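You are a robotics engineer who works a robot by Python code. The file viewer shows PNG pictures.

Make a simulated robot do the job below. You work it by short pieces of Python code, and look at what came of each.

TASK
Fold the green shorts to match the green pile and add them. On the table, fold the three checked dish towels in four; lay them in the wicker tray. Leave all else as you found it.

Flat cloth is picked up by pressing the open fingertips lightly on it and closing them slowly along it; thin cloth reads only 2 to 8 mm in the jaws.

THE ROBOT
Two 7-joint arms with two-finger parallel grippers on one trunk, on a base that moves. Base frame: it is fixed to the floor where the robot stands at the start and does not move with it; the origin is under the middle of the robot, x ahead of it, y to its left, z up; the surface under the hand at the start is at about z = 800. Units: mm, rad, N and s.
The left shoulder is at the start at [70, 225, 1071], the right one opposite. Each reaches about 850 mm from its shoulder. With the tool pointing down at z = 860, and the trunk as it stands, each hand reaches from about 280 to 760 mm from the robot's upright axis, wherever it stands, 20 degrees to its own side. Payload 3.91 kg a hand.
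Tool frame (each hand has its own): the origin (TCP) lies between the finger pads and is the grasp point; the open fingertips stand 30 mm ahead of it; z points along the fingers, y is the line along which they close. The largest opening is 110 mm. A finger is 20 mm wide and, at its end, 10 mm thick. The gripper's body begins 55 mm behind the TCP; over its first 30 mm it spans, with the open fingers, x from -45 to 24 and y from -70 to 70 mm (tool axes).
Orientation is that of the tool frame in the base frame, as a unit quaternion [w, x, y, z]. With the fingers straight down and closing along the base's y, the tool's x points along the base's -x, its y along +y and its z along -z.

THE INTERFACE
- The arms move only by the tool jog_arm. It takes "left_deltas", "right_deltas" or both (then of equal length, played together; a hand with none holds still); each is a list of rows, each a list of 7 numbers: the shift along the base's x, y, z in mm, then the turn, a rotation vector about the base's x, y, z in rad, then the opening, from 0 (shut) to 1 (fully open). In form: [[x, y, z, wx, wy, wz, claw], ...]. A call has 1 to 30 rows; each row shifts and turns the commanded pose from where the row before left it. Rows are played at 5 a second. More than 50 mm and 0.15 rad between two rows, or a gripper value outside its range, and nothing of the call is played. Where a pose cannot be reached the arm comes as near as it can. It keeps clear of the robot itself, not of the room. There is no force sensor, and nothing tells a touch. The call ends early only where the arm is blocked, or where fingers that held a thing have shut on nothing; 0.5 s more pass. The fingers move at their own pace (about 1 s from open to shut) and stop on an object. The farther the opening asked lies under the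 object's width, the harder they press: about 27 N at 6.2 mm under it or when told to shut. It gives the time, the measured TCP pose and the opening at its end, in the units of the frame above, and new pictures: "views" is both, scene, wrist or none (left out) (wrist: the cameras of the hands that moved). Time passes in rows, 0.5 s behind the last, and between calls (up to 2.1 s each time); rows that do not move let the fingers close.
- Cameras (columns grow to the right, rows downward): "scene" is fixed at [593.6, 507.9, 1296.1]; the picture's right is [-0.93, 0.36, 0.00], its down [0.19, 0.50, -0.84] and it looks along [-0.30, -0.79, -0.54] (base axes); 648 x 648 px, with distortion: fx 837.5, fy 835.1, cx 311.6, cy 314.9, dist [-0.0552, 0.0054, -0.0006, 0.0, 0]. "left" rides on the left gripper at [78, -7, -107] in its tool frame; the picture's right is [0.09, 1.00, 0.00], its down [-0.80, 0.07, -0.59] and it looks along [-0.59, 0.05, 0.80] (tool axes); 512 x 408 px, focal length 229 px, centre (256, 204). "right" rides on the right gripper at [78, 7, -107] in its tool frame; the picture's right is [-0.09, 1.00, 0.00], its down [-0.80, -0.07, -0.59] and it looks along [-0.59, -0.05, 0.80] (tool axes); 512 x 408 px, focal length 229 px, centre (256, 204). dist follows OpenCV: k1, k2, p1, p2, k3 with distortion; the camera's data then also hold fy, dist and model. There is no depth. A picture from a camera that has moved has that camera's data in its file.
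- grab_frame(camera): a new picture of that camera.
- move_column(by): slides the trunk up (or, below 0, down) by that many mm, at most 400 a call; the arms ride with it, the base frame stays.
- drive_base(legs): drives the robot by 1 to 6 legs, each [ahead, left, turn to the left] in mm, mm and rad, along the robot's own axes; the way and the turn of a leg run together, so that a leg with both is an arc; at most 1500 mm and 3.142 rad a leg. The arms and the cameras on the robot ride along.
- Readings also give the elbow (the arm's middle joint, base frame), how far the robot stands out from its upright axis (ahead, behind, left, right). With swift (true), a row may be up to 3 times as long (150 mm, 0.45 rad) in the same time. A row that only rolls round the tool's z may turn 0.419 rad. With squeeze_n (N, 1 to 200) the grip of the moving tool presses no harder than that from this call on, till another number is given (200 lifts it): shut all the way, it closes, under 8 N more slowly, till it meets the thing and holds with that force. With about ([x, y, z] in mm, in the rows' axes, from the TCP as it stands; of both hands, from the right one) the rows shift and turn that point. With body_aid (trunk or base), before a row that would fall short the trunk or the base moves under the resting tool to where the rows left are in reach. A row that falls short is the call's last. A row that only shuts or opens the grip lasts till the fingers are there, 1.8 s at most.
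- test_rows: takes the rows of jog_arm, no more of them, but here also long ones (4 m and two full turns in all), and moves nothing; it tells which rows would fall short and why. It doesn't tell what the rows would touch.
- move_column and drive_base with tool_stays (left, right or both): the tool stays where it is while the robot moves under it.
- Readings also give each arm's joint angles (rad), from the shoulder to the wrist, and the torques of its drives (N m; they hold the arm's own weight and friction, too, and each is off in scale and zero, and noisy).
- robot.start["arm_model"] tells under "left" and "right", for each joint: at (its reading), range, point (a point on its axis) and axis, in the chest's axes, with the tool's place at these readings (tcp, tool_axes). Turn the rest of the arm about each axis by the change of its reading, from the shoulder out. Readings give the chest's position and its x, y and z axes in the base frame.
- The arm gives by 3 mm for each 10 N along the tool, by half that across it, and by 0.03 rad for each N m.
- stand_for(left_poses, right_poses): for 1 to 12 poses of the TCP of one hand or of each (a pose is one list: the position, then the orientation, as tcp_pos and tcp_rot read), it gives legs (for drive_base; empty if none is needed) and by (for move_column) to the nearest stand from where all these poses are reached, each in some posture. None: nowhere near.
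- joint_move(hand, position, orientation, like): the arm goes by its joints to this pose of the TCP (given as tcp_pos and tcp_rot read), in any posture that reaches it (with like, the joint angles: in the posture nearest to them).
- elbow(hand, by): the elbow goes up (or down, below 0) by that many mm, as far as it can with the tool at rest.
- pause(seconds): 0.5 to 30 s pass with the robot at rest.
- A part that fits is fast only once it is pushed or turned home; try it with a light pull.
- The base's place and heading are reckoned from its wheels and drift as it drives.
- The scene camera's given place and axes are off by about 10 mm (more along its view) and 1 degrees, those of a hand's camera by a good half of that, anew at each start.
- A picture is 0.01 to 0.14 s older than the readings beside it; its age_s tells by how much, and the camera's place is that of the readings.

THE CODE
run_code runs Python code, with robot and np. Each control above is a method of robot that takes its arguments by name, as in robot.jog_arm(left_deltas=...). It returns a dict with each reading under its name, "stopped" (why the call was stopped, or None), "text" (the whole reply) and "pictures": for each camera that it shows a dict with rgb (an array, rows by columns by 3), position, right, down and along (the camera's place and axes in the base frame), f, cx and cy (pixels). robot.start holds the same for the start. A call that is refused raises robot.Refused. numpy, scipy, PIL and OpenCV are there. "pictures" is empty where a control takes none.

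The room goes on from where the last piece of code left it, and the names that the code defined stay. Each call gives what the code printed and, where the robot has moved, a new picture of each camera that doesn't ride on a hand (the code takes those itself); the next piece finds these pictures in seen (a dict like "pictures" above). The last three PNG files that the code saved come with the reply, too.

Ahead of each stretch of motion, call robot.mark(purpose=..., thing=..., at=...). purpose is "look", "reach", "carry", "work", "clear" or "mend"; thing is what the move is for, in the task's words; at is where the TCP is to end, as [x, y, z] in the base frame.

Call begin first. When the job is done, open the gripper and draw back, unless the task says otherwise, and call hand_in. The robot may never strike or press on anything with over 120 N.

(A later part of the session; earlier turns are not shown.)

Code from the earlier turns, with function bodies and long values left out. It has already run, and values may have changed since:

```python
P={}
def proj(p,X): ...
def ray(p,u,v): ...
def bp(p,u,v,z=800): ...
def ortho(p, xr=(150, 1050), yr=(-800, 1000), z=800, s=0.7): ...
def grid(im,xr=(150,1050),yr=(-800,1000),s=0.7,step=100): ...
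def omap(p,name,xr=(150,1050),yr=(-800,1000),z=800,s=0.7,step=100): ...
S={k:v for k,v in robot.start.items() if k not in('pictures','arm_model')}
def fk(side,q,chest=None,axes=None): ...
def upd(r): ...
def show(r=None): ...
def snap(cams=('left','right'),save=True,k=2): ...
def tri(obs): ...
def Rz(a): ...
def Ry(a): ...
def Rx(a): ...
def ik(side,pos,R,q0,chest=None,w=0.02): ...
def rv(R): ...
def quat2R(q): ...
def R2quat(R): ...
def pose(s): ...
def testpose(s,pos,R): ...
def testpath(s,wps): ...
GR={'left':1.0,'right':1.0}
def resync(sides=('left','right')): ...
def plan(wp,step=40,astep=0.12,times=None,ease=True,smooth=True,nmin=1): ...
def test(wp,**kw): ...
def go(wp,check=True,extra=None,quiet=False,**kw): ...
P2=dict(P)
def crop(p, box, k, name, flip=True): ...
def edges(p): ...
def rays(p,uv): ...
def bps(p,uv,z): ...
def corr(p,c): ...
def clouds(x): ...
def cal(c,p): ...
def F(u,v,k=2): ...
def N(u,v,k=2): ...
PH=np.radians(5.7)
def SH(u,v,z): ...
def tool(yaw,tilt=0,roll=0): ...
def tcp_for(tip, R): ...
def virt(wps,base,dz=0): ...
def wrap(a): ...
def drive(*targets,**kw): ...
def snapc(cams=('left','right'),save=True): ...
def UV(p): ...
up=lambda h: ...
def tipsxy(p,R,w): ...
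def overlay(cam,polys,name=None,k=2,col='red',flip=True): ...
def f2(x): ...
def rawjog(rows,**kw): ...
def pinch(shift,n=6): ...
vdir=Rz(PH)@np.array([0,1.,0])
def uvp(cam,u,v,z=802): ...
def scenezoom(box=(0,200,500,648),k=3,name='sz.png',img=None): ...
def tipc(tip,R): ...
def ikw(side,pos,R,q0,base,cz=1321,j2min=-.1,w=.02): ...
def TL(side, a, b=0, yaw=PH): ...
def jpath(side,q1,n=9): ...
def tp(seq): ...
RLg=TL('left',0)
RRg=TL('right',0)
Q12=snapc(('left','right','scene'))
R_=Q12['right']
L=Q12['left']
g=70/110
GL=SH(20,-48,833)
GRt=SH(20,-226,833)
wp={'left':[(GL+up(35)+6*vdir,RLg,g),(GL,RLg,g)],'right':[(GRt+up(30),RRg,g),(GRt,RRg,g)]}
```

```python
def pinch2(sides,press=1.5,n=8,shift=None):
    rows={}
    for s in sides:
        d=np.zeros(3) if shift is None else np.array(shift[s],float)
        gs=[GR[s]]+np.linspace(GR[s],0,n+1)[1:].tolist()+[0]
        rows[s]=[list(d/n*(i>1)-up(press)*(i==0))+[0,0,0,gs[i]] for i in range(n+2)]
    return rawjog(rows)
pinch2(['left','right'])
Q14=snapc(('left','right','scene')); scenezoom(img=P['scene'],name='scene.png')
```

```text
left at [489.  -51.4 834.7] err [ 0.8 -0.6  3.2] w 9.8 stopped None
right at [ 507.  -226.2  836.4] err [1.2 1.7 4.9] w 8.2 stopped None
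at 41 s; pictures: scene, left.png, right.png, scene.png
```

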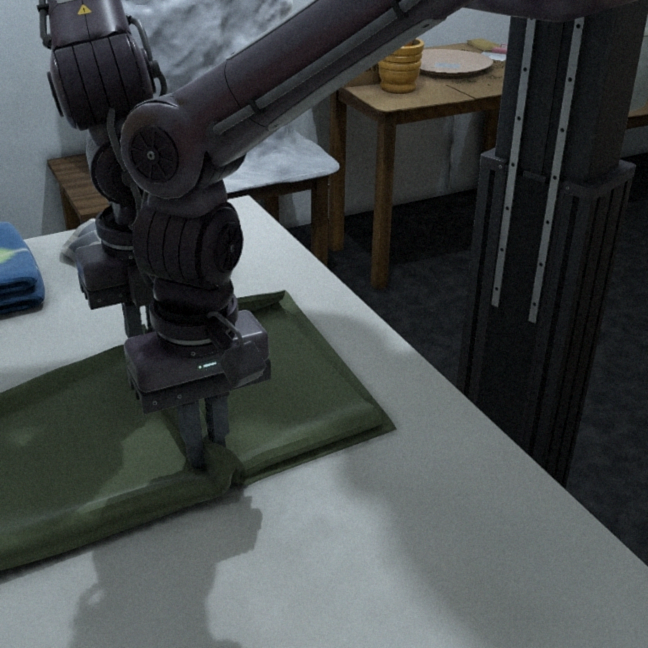

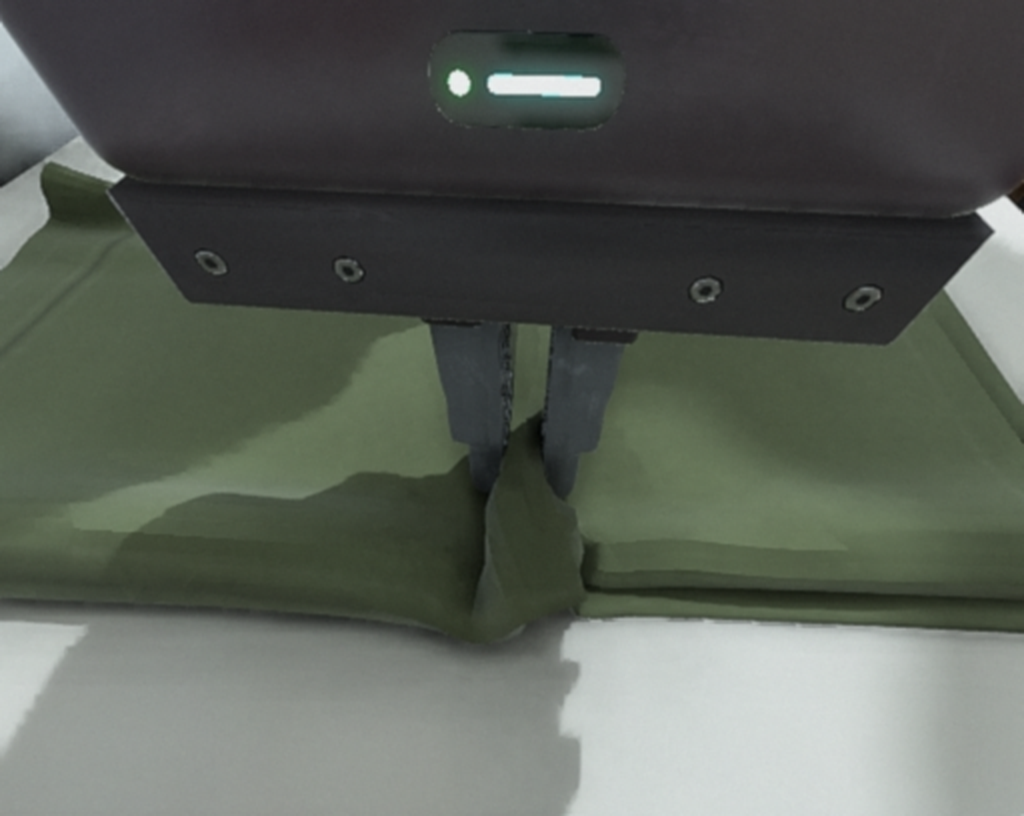

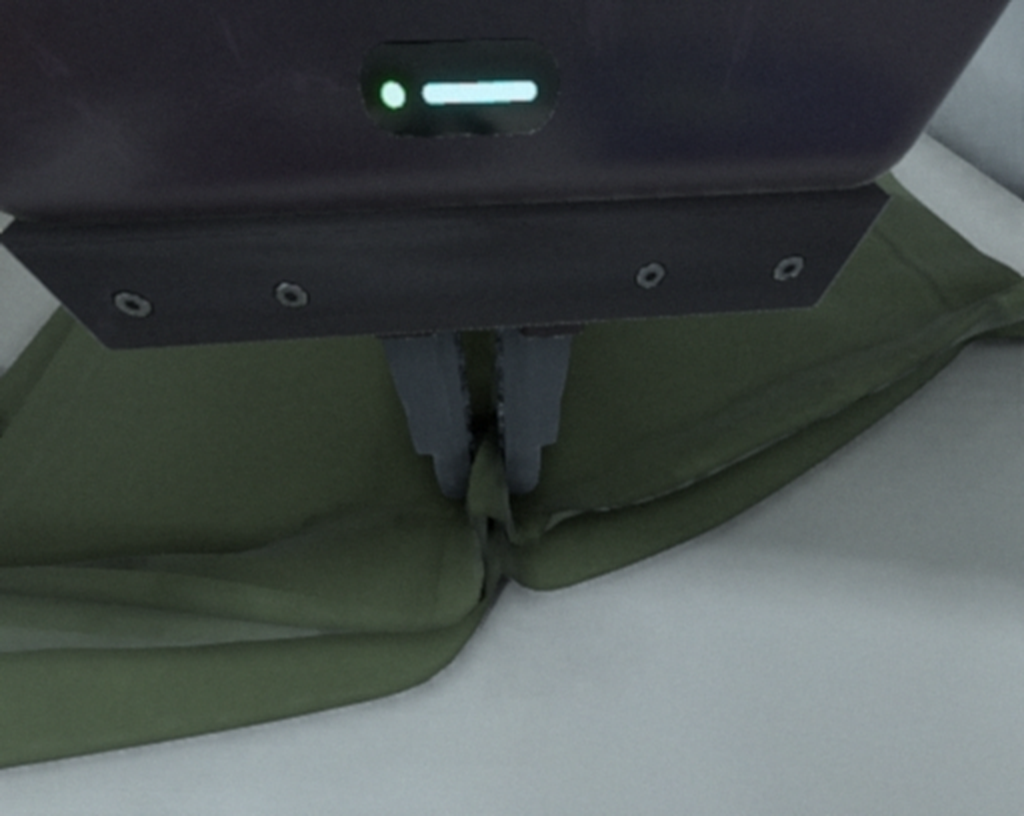

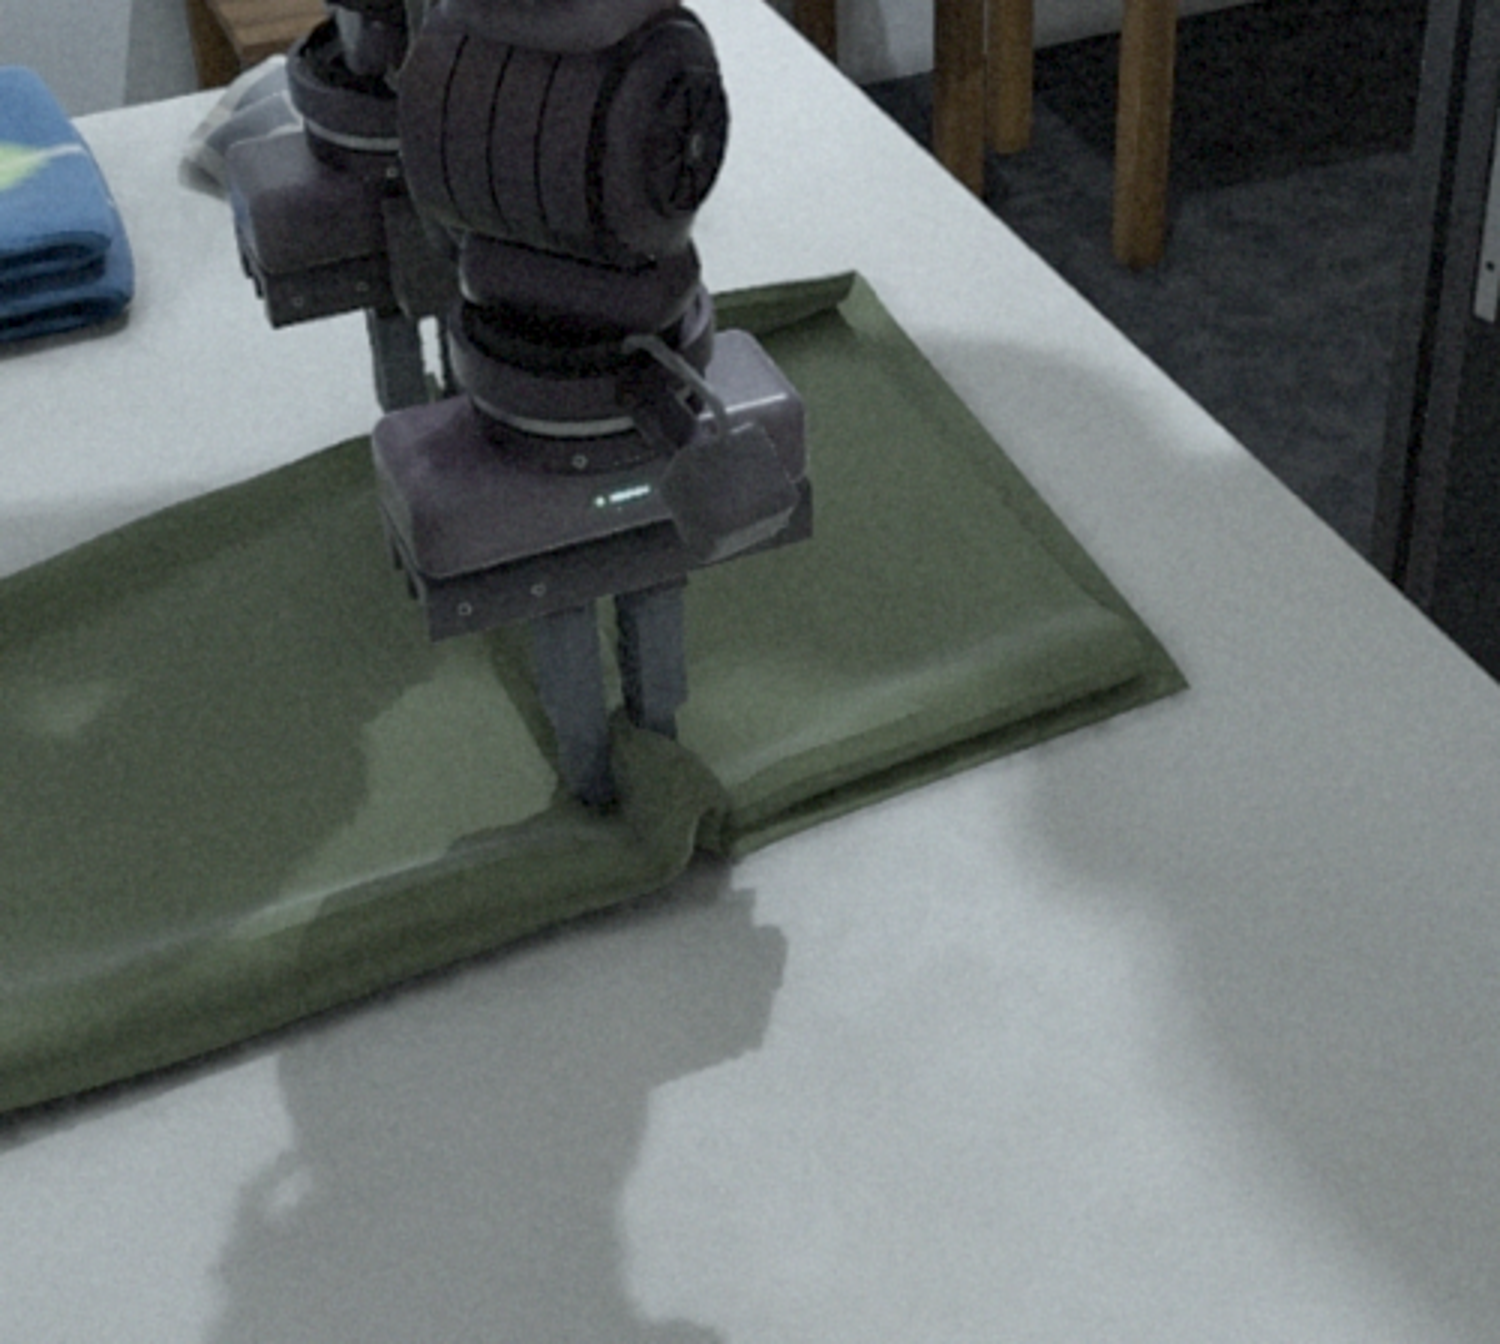

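```python
robot.mark(purpose='work',thing='the green shorts',at=SH(20,-137,1120).tolist())
wp={'left':[(GL+up(110),TL('left',.03,.1),0)],'right':[(GRt+up(110),TL('right',.03,.1),0)]}
go(wp,step=22); Q15=snapc(('left','right','scene')); scenezoom(img=P['scene'],name='scene.png')
```

```text
left 7 rows; at [487.9 -50.2 942.7] err [-0.3  0.6 -0.3] rot [-0.001  0.002  0.003] w 9.5 q [1.679, 0.161, -2.101, 1.527, -1.035, 0.026, 1.031]
right 7 rows; at [ 506.3 -226.9  942.6] err [ 0.5  1.  -0.4] rot [0.005 0.002 0.001] w 8.0 q [1.634, 0.667, -2.046, 1.932, -1.108, -0.206, 1.571]
at 43 s; pictures: scene, left.png, right.png, scene.png
```

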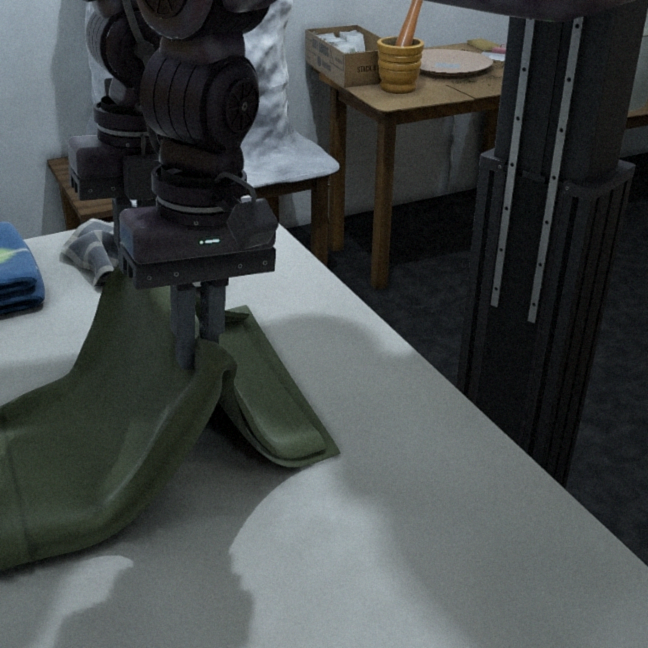

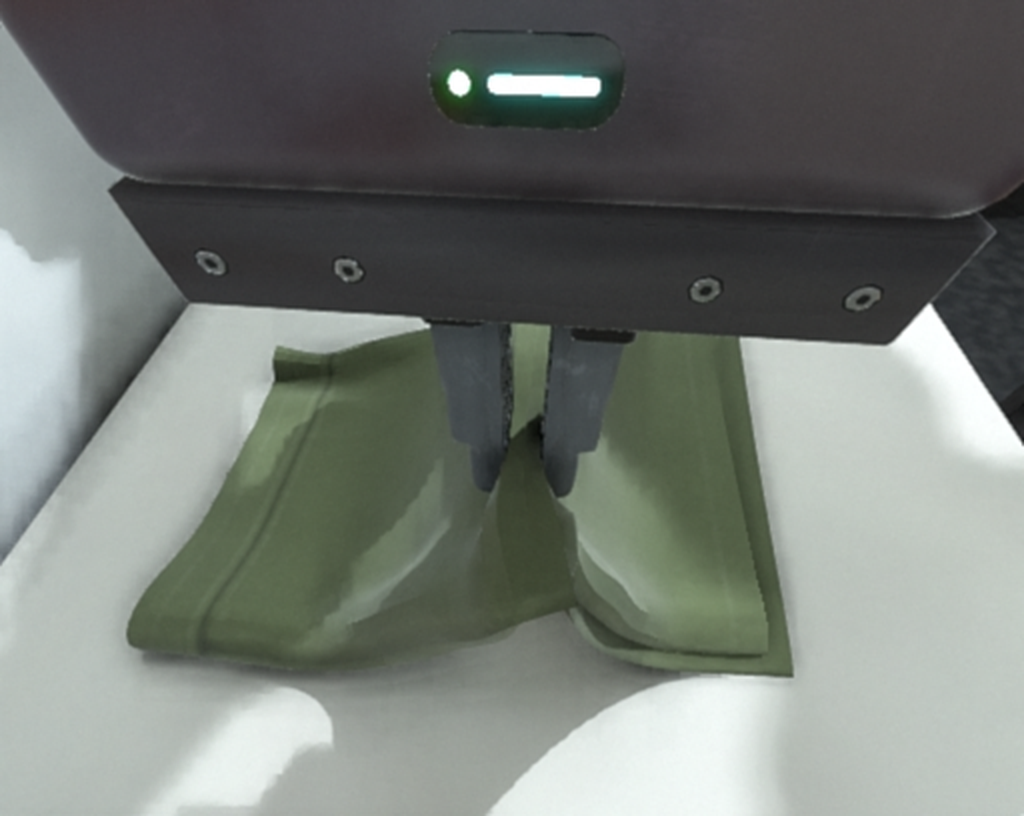

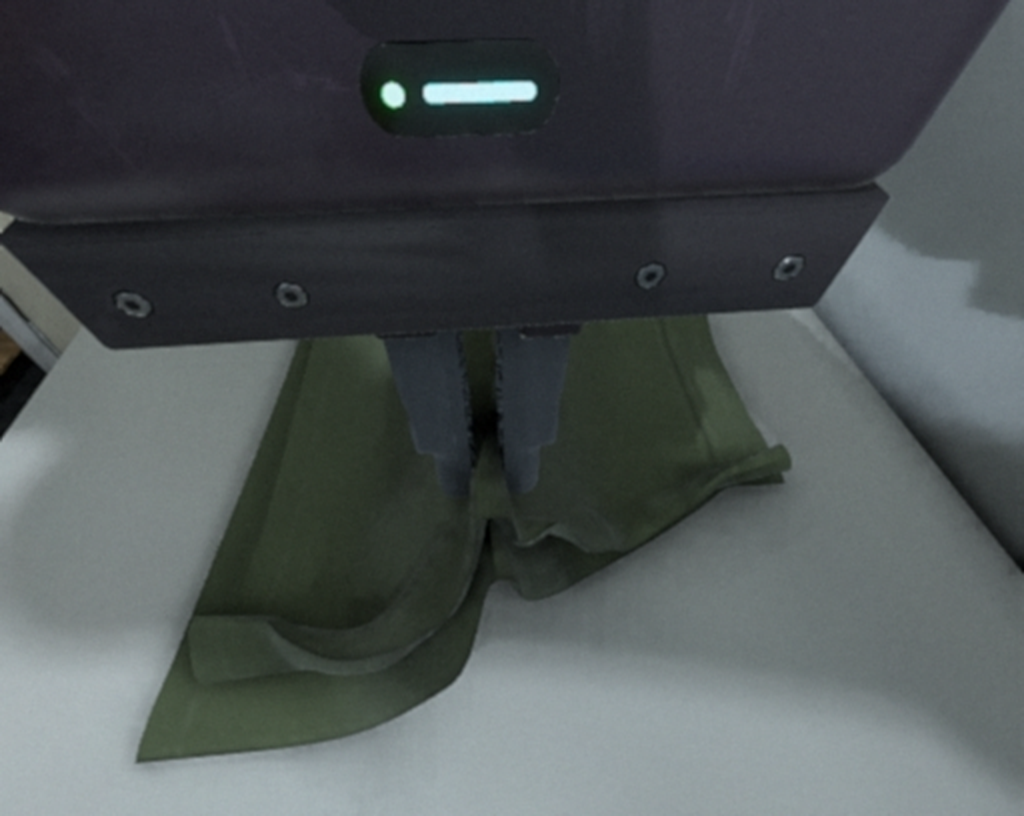

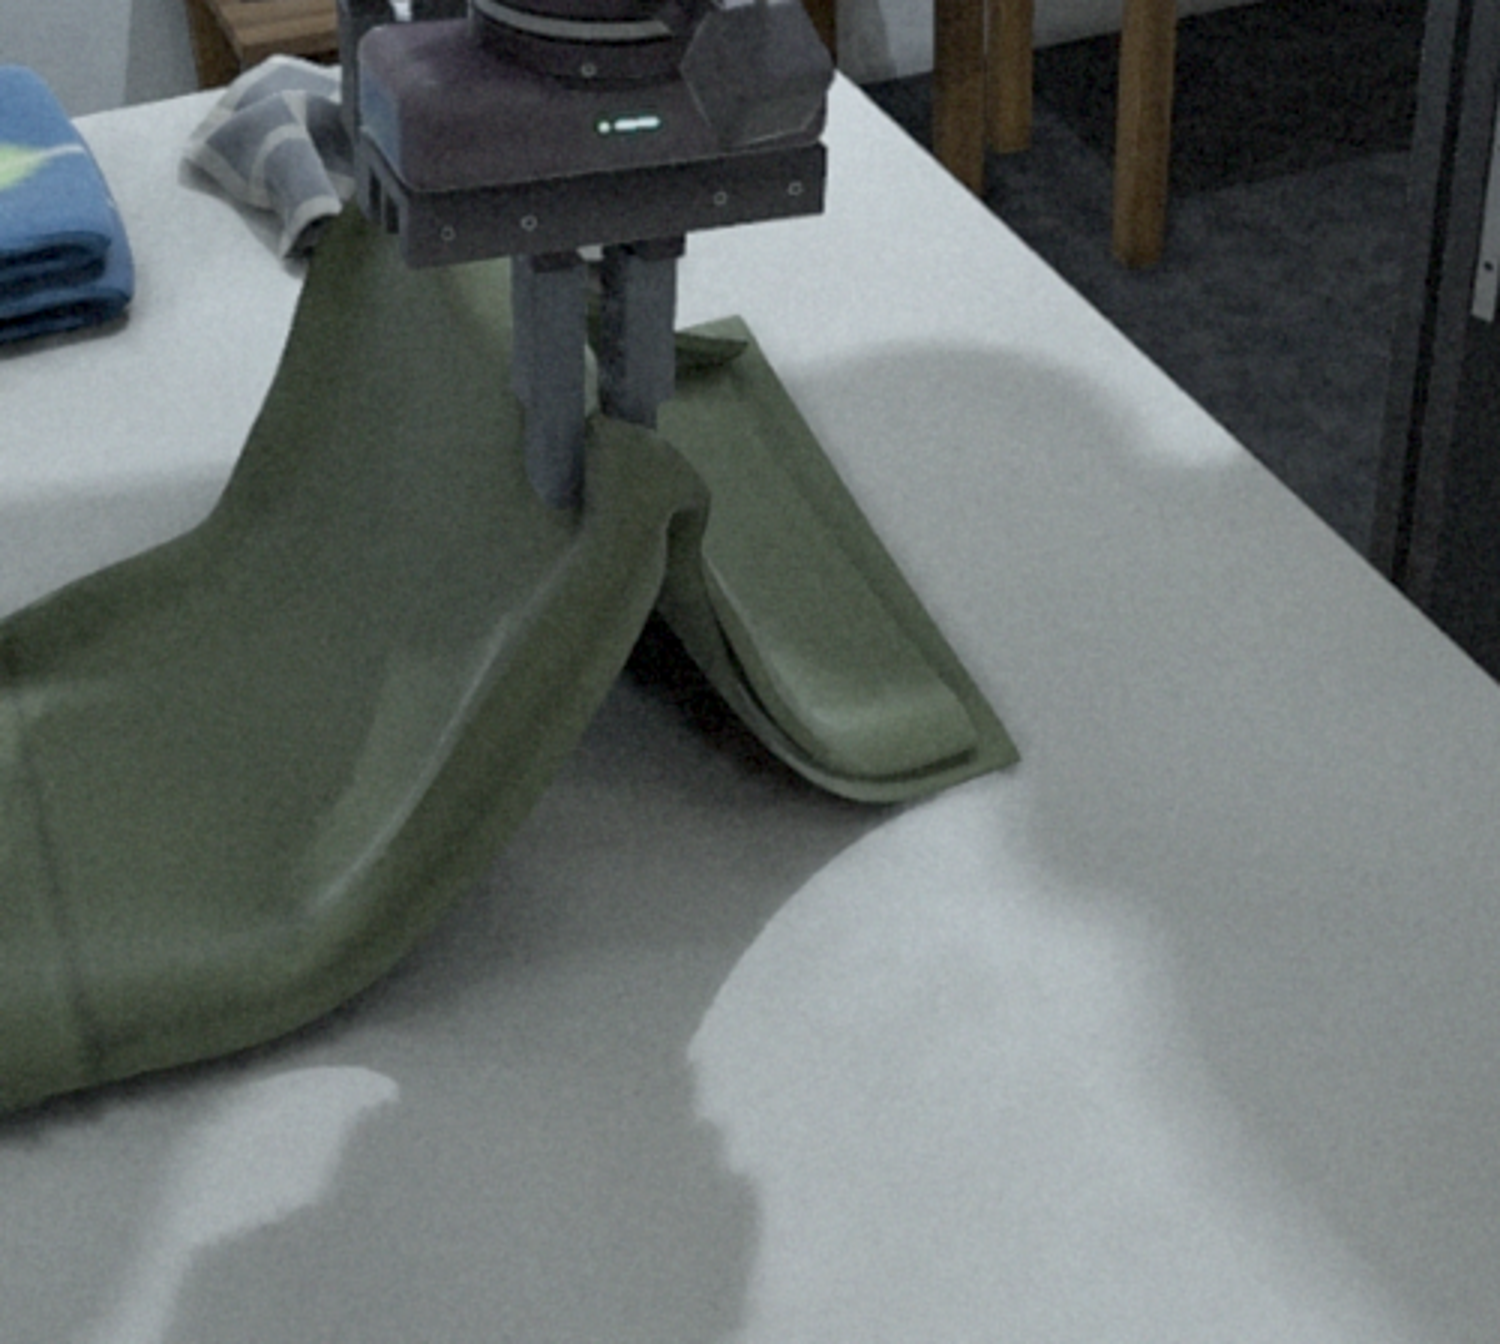

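```python
RLc=TL('left',.1,.45); RRc=TL('right',.1,.4)
wp={'left':[(tipc(SH(20,-48,1105),RLc),RLc,0)],'right':[(tipc(SH(20,-226,1105),RRc),RRc,0)]}
go(wp,step=25); Q16=snapc(('left','right','scene')); scenezoom((0,50,500,600),k=2,img=P['scene'],name='scene.png')
```

```text
left 9 rows; at [ 475.   -53.6 1131.3] err [-0.5  1.2 -0.6] rot [ 0.004  0.001 -0.   ] w 9.2 q [2.072, 0.344, -1.901, 2.0, -1.206, -0.099, 1.278]
right 9 rows; at [ 495.6 -230.6 1131.4] err [ 1.1  1.2 -1.1] rot [-0.     0.006 -0.001] w 7.8 q [2.217, 0.71, -2.005, 2.344, -1.292, -0.059, 1.944]
at 49 s; pictures: scene, left.png, right.png, scene.png
```

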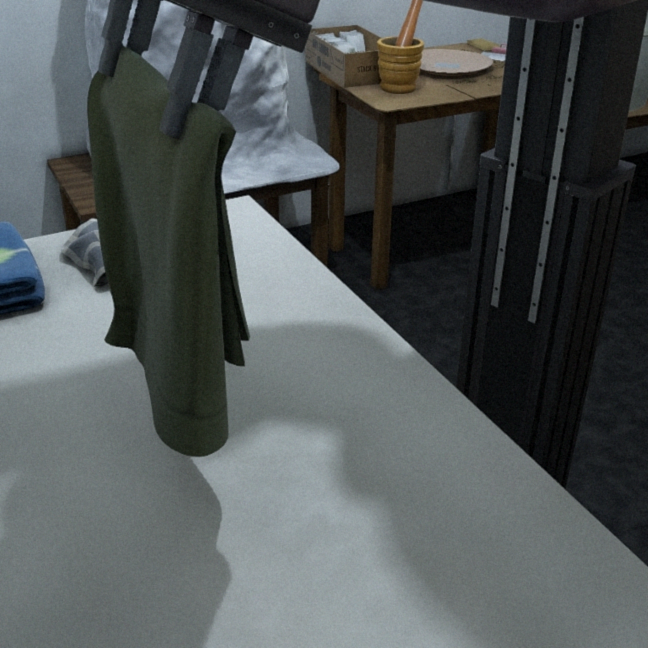

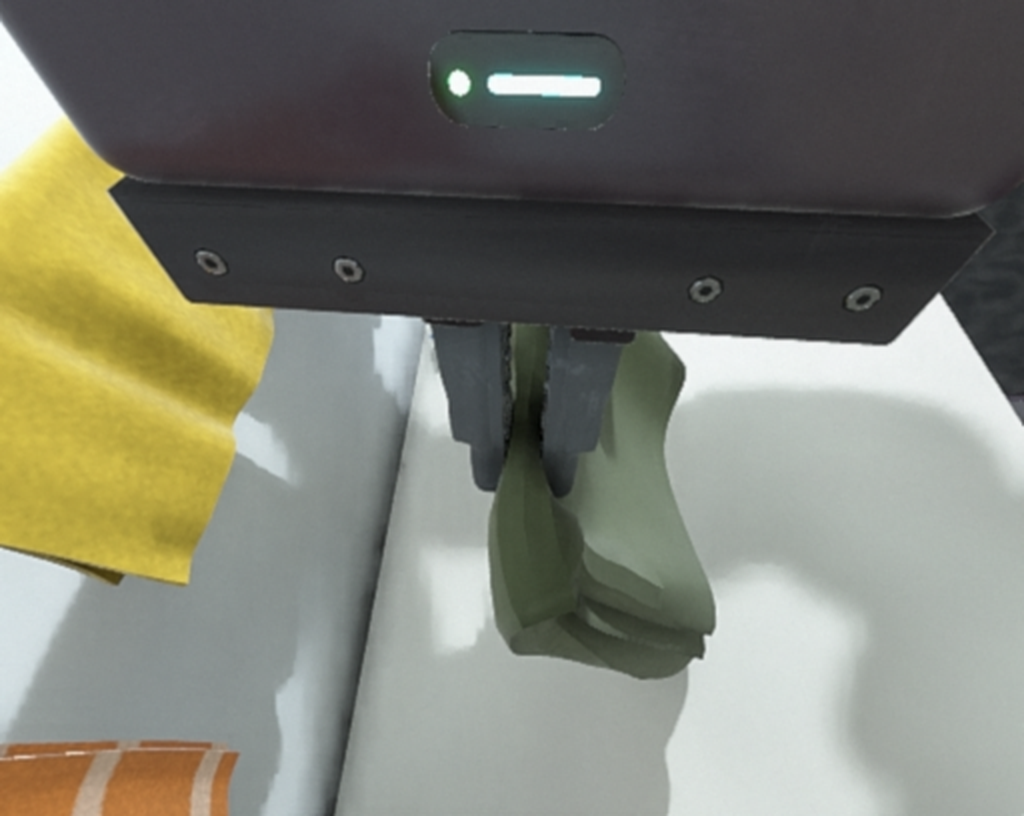

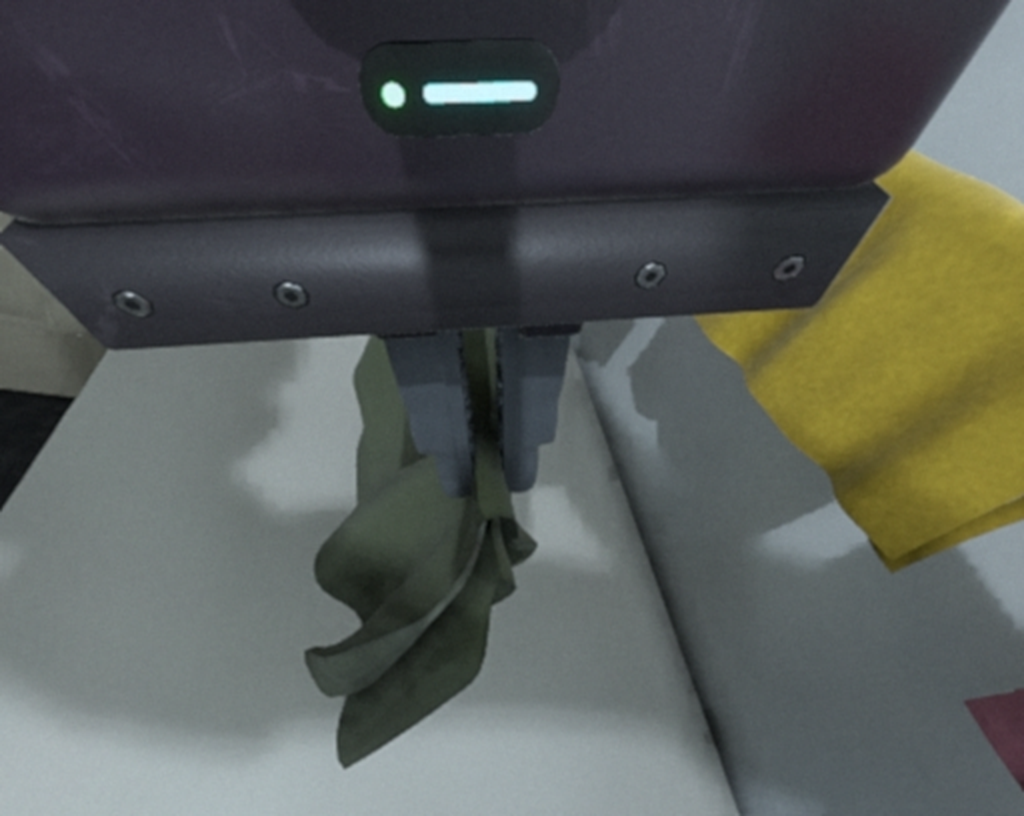

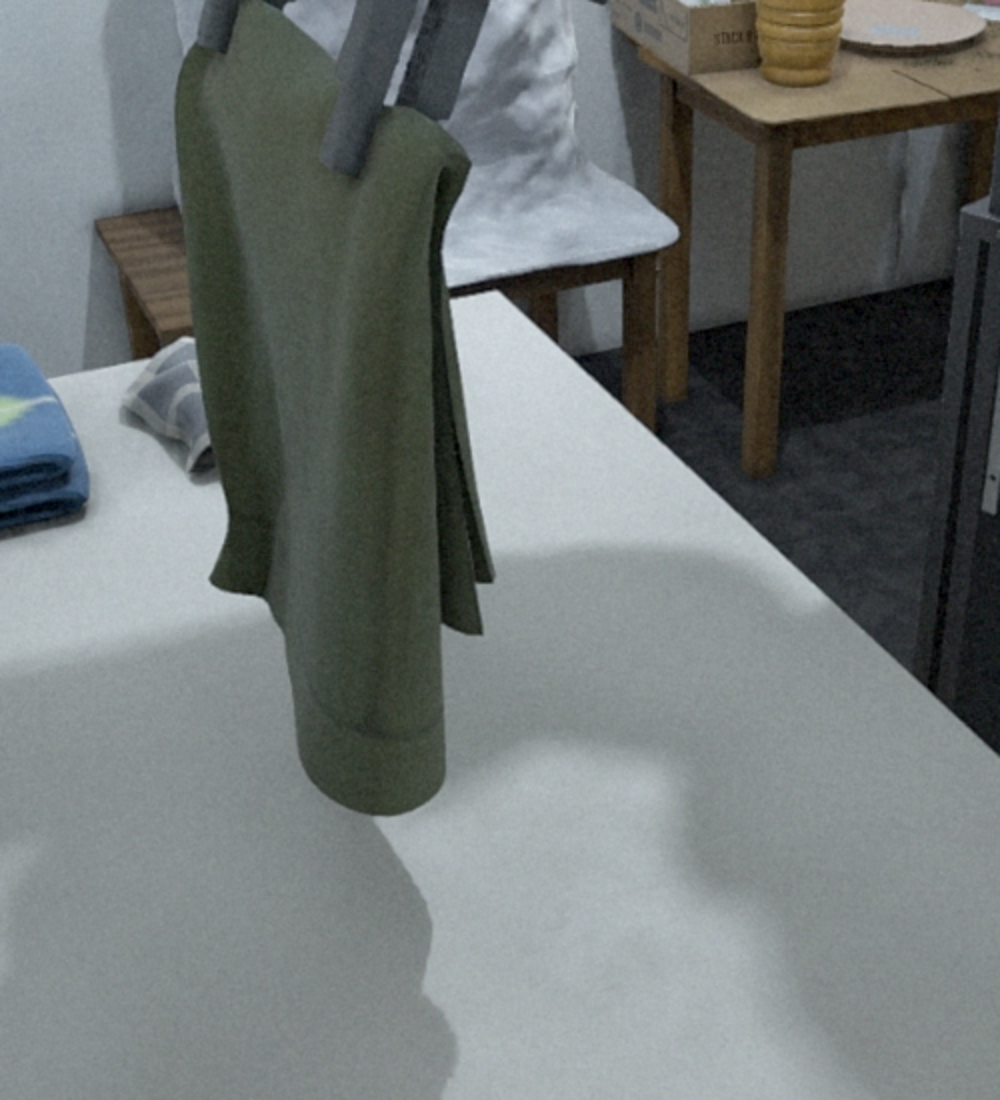

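```python
PP=np.radians(5.2); pu=Rz(PP)@np.array([1.,0,0]); pv=Rz(PP)@np.array([0,1.,0])
def laypath(endL,zt=825,dv=0):
    # (distance beyond the end point along the pile, height of the tips over the pile)
    prof=[(245,272,-22),(243,246,-20),(222,222,-17),(203,172,-14),(155,148,-8),(80,78,-2),(0,7,0)]
    L=[];R=[]
    for d,h,v in prof:
        t=d/245
        pl=np.array([endL[0],endL[1],zt+h])+d*pu+v*pv
        L.append((pl,TL('left',.55-.05*t,.55*t,PP))); R.append((pl-177*pv,TL('right',.35-.05*t,.22+.3*t,PP)))
    return L,R
L_,R_=laypath((308,648))
for Bp in [(20,10,.8),(22,-10,.8),(20,10,.9),(18,30,.85)]:
    print(Bp,test({'left':virt(tp(L_),Bp),'right':virt(tp(R_),Bp)},smooth=False))
    for side,q,seq in [('left',S['left_joint angles'],L_),('right',S['right_joint angles'],R_)]:
        for tip,R in seq[::3]:
            q,e,er,pts=ikw(side,tipc(tip,R),R,q,Bp); print('  ',side,np.round(tip),q.round(2),round(e,1),'elbow',pts[3].round(0),'wrist',pts[5].round(0))
print(S['left_elbow'],S['right_elbow'])
```

```text
(20, 10, 0.8) 19 rows: every row is in reach
   left [ 554.  648. 1097.] [ 1.67 -0.1  -2.14  0.44 -0.77  0.13 -0.07] 1.8 elbow [ 147.  396. 1341.] wrist [ 444.  548. 1261.]
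   left [511. 652. 997.] [ 1.54 -0.06 -2.19  0.5  -0.74  0.03 -0.04] 0.0 elbow [ 138.  407. 1302.] wrist [ 424.  548. 1170.]
   left [308. 648. 832.] [ 1.38  0.1  -2.3   0.76 -0.96 -0.18  0.15] 0.0 elbow [  99.  437. 1253.] wrist [ 318.  533. 1020.]
   right [ 570.  472. 1097.] [ 1.9   0.07 -2.14  1.08 -1.06 -0.02  1.85] 0.0 elbow [ 432.  106. 1411.] wrist [ 466.  406. 1279.]
   right [527. 476. 997.] [ 1.73  0.02 -2.16  1.09 -0.96 -0.12  1.92] 0.0 elbow [ 430.  124. 1360.] wrist [ 434.  408. 1184.]
   right [324. 472. 832.] [ 1.28 -0.1  -1.96  1.05 -0.85 -0.4   1.87] 0.0 elbow [ 392.  139. 1230.] wrist [ 283.  394. 1034.]
(22, -10, 0.8) 20 rows: every row is in reach
   left [ 554.  648. 1097.] [ 1.48 -0.1  -0.97  0.18 -0.7  -0.58 -1.12] 0.7 elbow [ 149.  377. 1307.] wrist [ 447.  548. 1261.]
   left [511. 652. 997.] [ 1.29  0.02 -1.08  0.38 -0.67 -0.62 -1.02] 0.0 elbow [ 121.  397. 1249.] wrist [ 424.  548. 1170.]
   left [308. 648. 832.] [ 0.99  0.29 -1.19  0.73 -0.84 -0.95 -0.74] 0.0 elbow [  33.  424. 1169.] wrist [ 318.  534. 1020.]
   right [ 570.  472. 1097.] [ 1.88 -0.01 -2.17  0.96 -1.05  0.03  1.83] 0.1 elbow [ 418.  104. 1403.] wrist [ 466.  406. 1279.]
   right [527. 476. 997.] [ 1.71 -0.06 -2.19  0.96 -0.95 -0.06  1.9 ] 0.0 elbow [ 414.  120. 1353.] wrist [ 434.  408. 1184.]
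   right [324. 472. 832.] [ 1.09 -0.1  -1.61  0.91 -0.88 -0.61  1.53] 0.2 elbow [ 379.  106. 1183.] wrist [ 283.  394. 1034.]
(20, 10, 0.9) 19 rows: left hand would fall short: row 9 (row 9: joint 3 at its end (1 is at the shoulder); short by 10.0 mm and 0.017 rad; another posture of the arm reaches the last pose; with body_aid the robot looks for a place from which the rows are in reach)
   left [ 554.  648. 1097.] [ 1.34 -0.1  -0.88  0.48 -0.62 -0.73 -1.18] 14.5 elbow [ 104.  405. 1267.] wrist [ 425.  541. 1254.]
   left [511. 652. 997.] [ 1.19 -0.1  -0.85  0.45 -0.47 -0.78 -1.33] 7.0 elbow [  97.  396. 1224.] wrist [ 413.  544. 1168.]
   left [308. 648. 832.] [ 0.88  0.15 -0.98  0.74 -0.55 -1.13 -1.14] 0.0 elbow [  13.  408. 1140.] wrist [ 318.  534. 1020.]
   right [ 570.  472. 1097.] [ 1.93  0.24 -2.14  1.23 -1.09 -0.08  1.89] 0.0 elbow [ 456.  109. 1417.] wrist [ 466.  406. 1279.]
   right [527. 476. 997.] [ 1.76  0.19 -2.16  1.23 -0.98 -0.18  1.97] 0.0 elbow [ 453.  130. 1368.] wrist [ 434.  408. 1184.]
   right [324. 472. 832.] [ 1.41 -0.03 -2.15  1.2  -0.79 -0.31  2.11] 0.0 elbow [ 402.  171. 1264.] wrist [ 283.  394. 1034.]
(18, 30, 0.85) 19 rows: every row is in reach
   left [ 554.  648. 1097.] [ 1.38 -0.1  -0.9   0.43 -0.69 -0.75 -1.09] 1.5 elbow [ 123.  421. 1278.] wrist [ 445.  548. 1261.]
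   left [511. 652. 997.] [ 1.22 -0.03 -1.    0.52 -0.63 -0.77 -1.05] 0.0 elbow [ 102.  428. 1230.] wrist [ 424.  548. 1170.]
   left [308. 648. 832.] [ 0.91  0.23 -1.09  0.83 -0.79 -1.11 -0.81] 0.0 elbow [  13.  445. 1148.] wrist [ 318.  534. 1020.]
   right [ 570.  472. 1097.] [ 1.94  0.23 -2.12  1.26 -1.08 -0.09  1.89] 0.0 elbow [ 456.  110. 1419.] wrist [ 466.  406. 1279.]
   right [527. 476. 997.] [ 1.77  0.18 -2.15  1.27 -0.97 -0.19  1.96] 0.0 elbow [ 454.  131. 1370.] wrist [ 434.  408. 1184.]
   right [324. 472. 832.] [ 1.42 -0.04 -2.15  1.24 -0.79 -0.33  2.1 ] 0.0 elbow [ 405.  173. 1265.] wrist [ 283.  394. 1034.]
[217.0, 143.0, 1454.0] [469.0, -528.0, 1458.0]
at 49 s; pictures: scene
```

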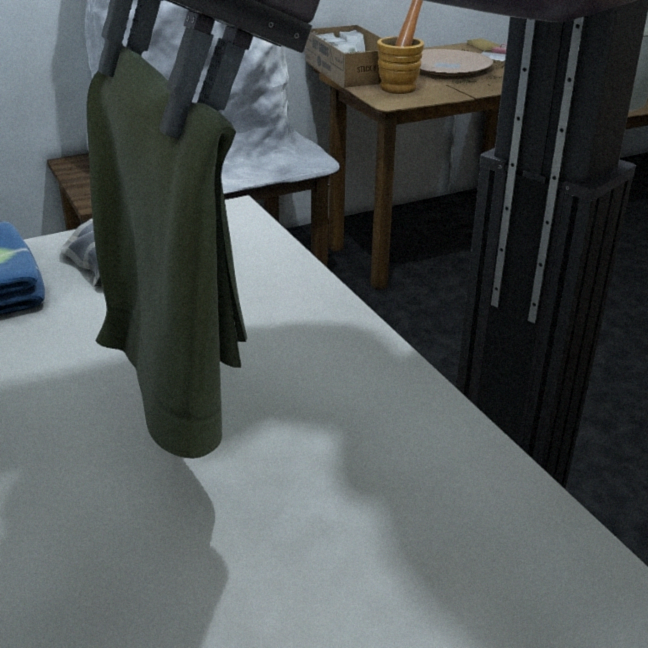

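```python
robot.mark(purpose='carry',thing='the green shorts',at=[308,640,858])
drive((33,-130,.6),(16,15,.77)); print(S['left_elbow'],S['right_elbow'],S['stands out'])
Q17=snapc()
```

```text
base [15.2   10.2    0.773] stopped None t 52.1 L [340.3, 358.3, 1131.2] R [417.3, 197.3, 1131.3] 9.2 7.5
[32.0, 458.0, 1454.0] [492.0, -93.0, 1458.0] [510.0, 260.0, 380.0, 480.0]
at 54 s; pictures: scene, left.png, right.png
```

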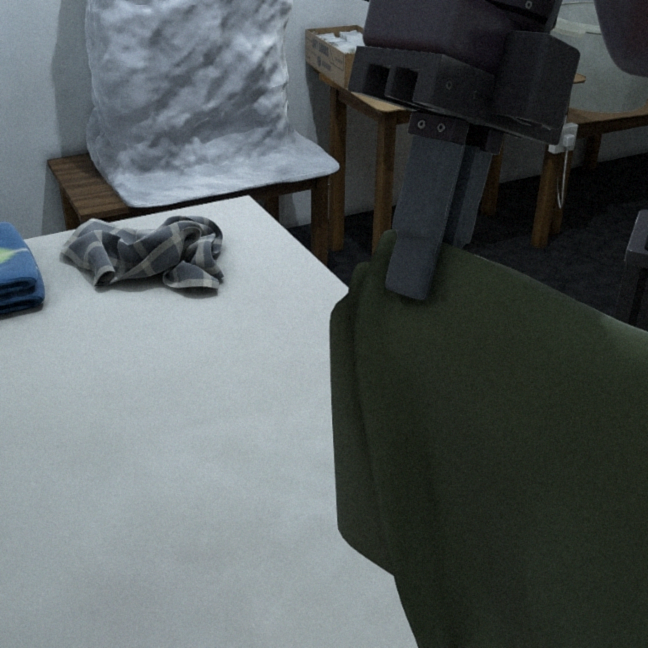

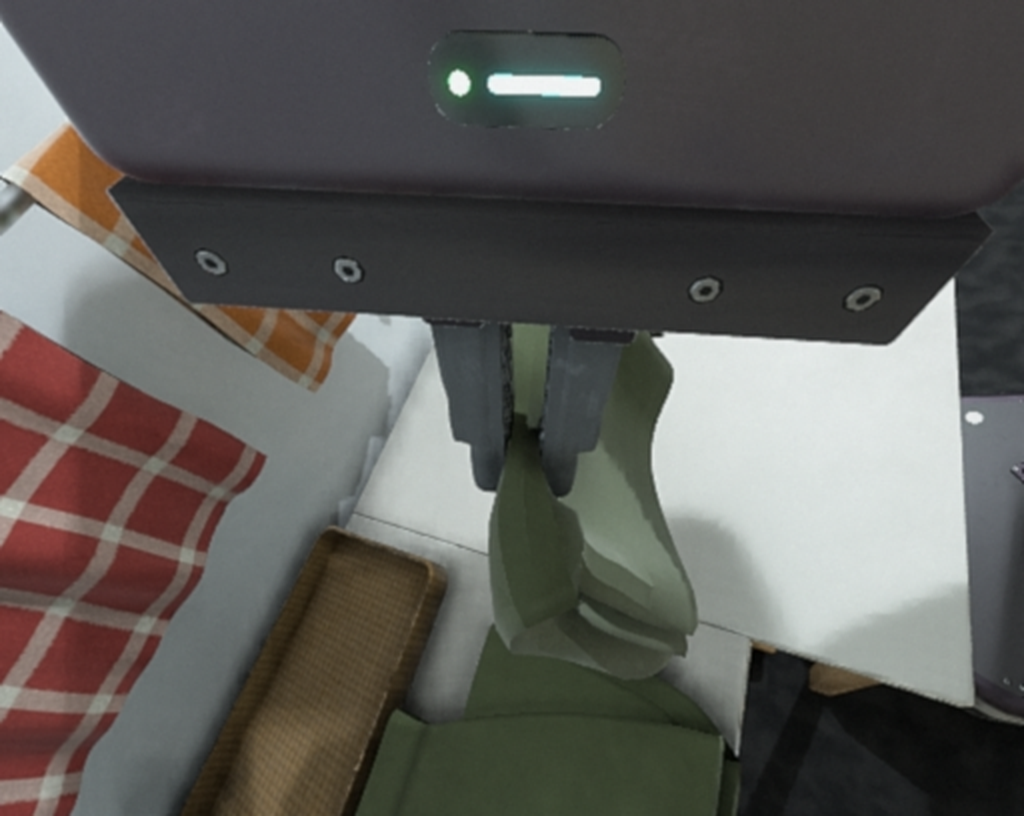

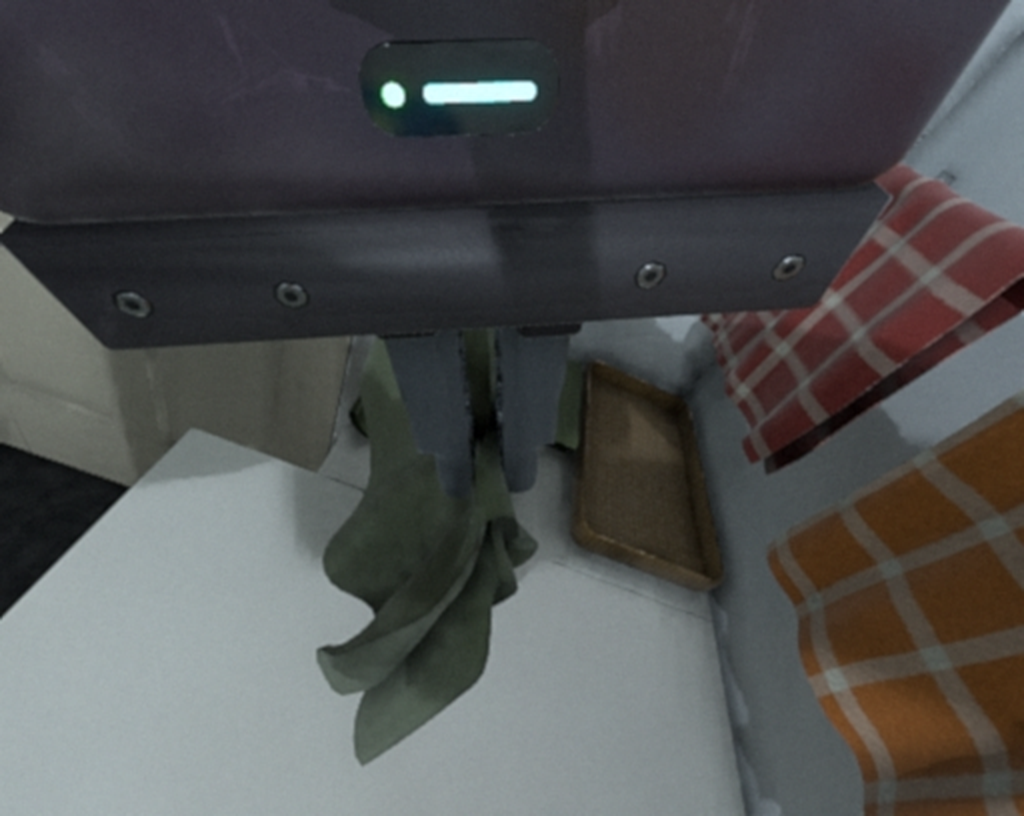

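```python
L=Q17['left'];R_=Q17['right']
print('waist corner',bp(L,*F(396,710),z=823),'was 560.7,541.6'); print('hem corner',bp(L,*F(493,625),z=825),'was 501,433'); print('fold corner',bp(L,*F(724,739),z=825),'was 303,427')
print('table corner',bp(L,*F(973,707),z=800),bp(R_,*F(192,428),z=800),'was',bp(cal('left',P2['left']),*F(523,688),z=800))
print('red BR front',tri([(L,*F(266,456)),(R_,*F(752,463))]))
print('orange BL',tri([(L,*F(318,391)),(R_,*F(768,553))]))
print('tray NR',tri([(L,*F(441,570)),(R_,*F(580,533))]),'FR',tri([(L,*F(332,530)),(R_,*F(716,580))]))
omap(L,'z.png',(150,850),(200,800),z=825,s=1.4,step=50)
```

```text
waist corner [551.548 555.166 823.   ] was 560.7,541.6
hem corner [492.909 448.889 825.   ] was 501,433
fold corner [295.913 434.895 825.   ] was 303,427
table corner [175.562 349.285 800.   ] [177.554 345.233 800.   ] was [179.8   343.332 800.   ]
red BR front (array([ 631.112,  403.714, 1025.514]), [array([0., 0.]), array([0., 0.])])
orange BL (array([ 647.608,  335.121, 1008.979]), [array([-0.,  0.]), array([-0.,  0.])])
tray NR (array([582.179, 430.537, 816.452]), [array([0.4, 0.1]), array([ 0.3, -0.1])]) FR (array([756.809, 451.616, 825.982]), [array([0.3, 0.1]), array([ 0.3, -0.1])])
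at 54 s; pictures: z.png
```

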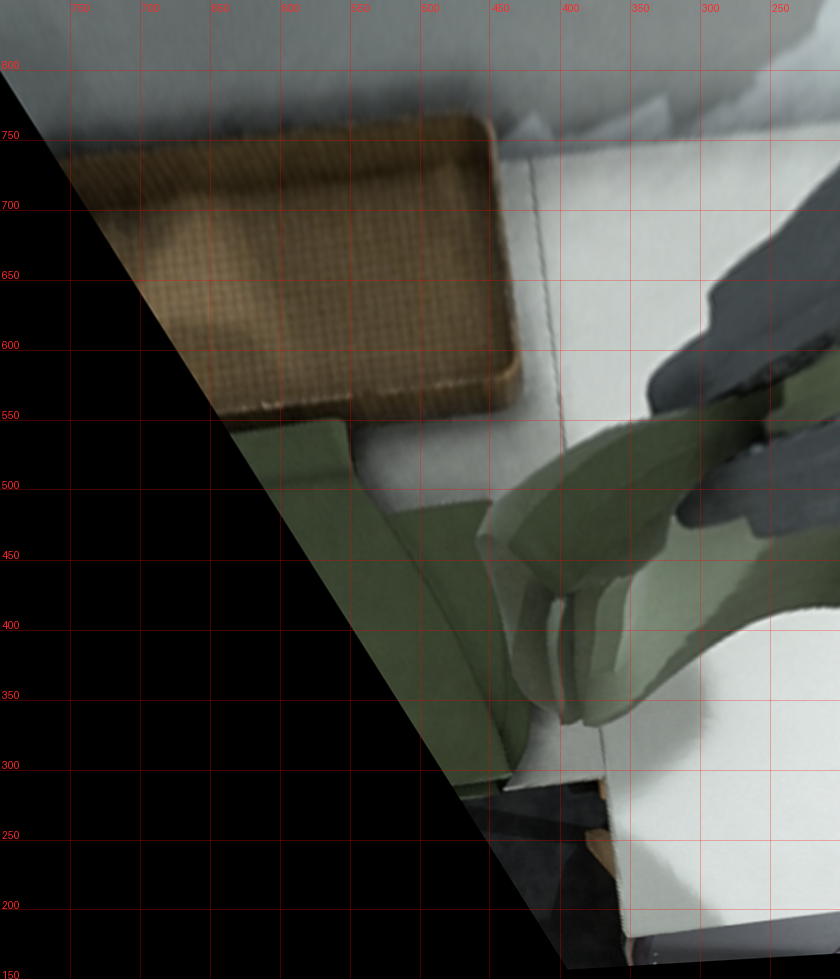

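```python
PP=np.radians(6.0); pu=Rz(PP)@np.array([1.,0,0]); pv=Rz(PP)@np.array([0,1.,0])
def laypath(endL,zt=825):
    prof=[(247,275,-16),(243,246,-15),(224,222,-13),(205,174,-11),(155,150,-6),(80,80,-2),(0,10,0)]
    L=[];R=[]
    for d,h,v in prof:
        t=d/245
        pl=np.array([endL[0],endL[1],zt+h])+d*pu+v*pv
        L.append((pl,TL('left',.6-.12*t,.62*t,PP))); R.append((pl-177*pv,TL('right',.38-.1*t,.22+.36*t,PP)))
    return L,R
L_,R_=laypath((303,648))
print(test({'left':tp(L_),'right':tp(R_)},smooth=False))
go({'left':tp(L_[:1]),'right':tp(R_[:1])},step=25); print(S['left_elbow'],S['right_elbow'])
Q18=snapc()
```

```text
19 rows: every row is in reach
left 15 rows; at [ 534.8  644.  1121.6] err [ 0.8 -0.9  0. ] rot [-0.005 -0.002 -0.003] w 9.0 q [1.758, 0.054, -2.201, 0.693, -0.658, 0.098, 0.059]
right 15 rows; at [ 554.5  471.8 1124.4] err [ 1.4 -1.5  0.3] rot [ 0.004 -0.     0.001] w 7.5 q [1.88, 0.014, -2.082, 1.03, -1.115, -0.101, 1.806]
[120.0, 428.0, 1365.0] [420.0, 111.0, 1403.0]
at 63 s; pictures: scene, left.png, right.png
```

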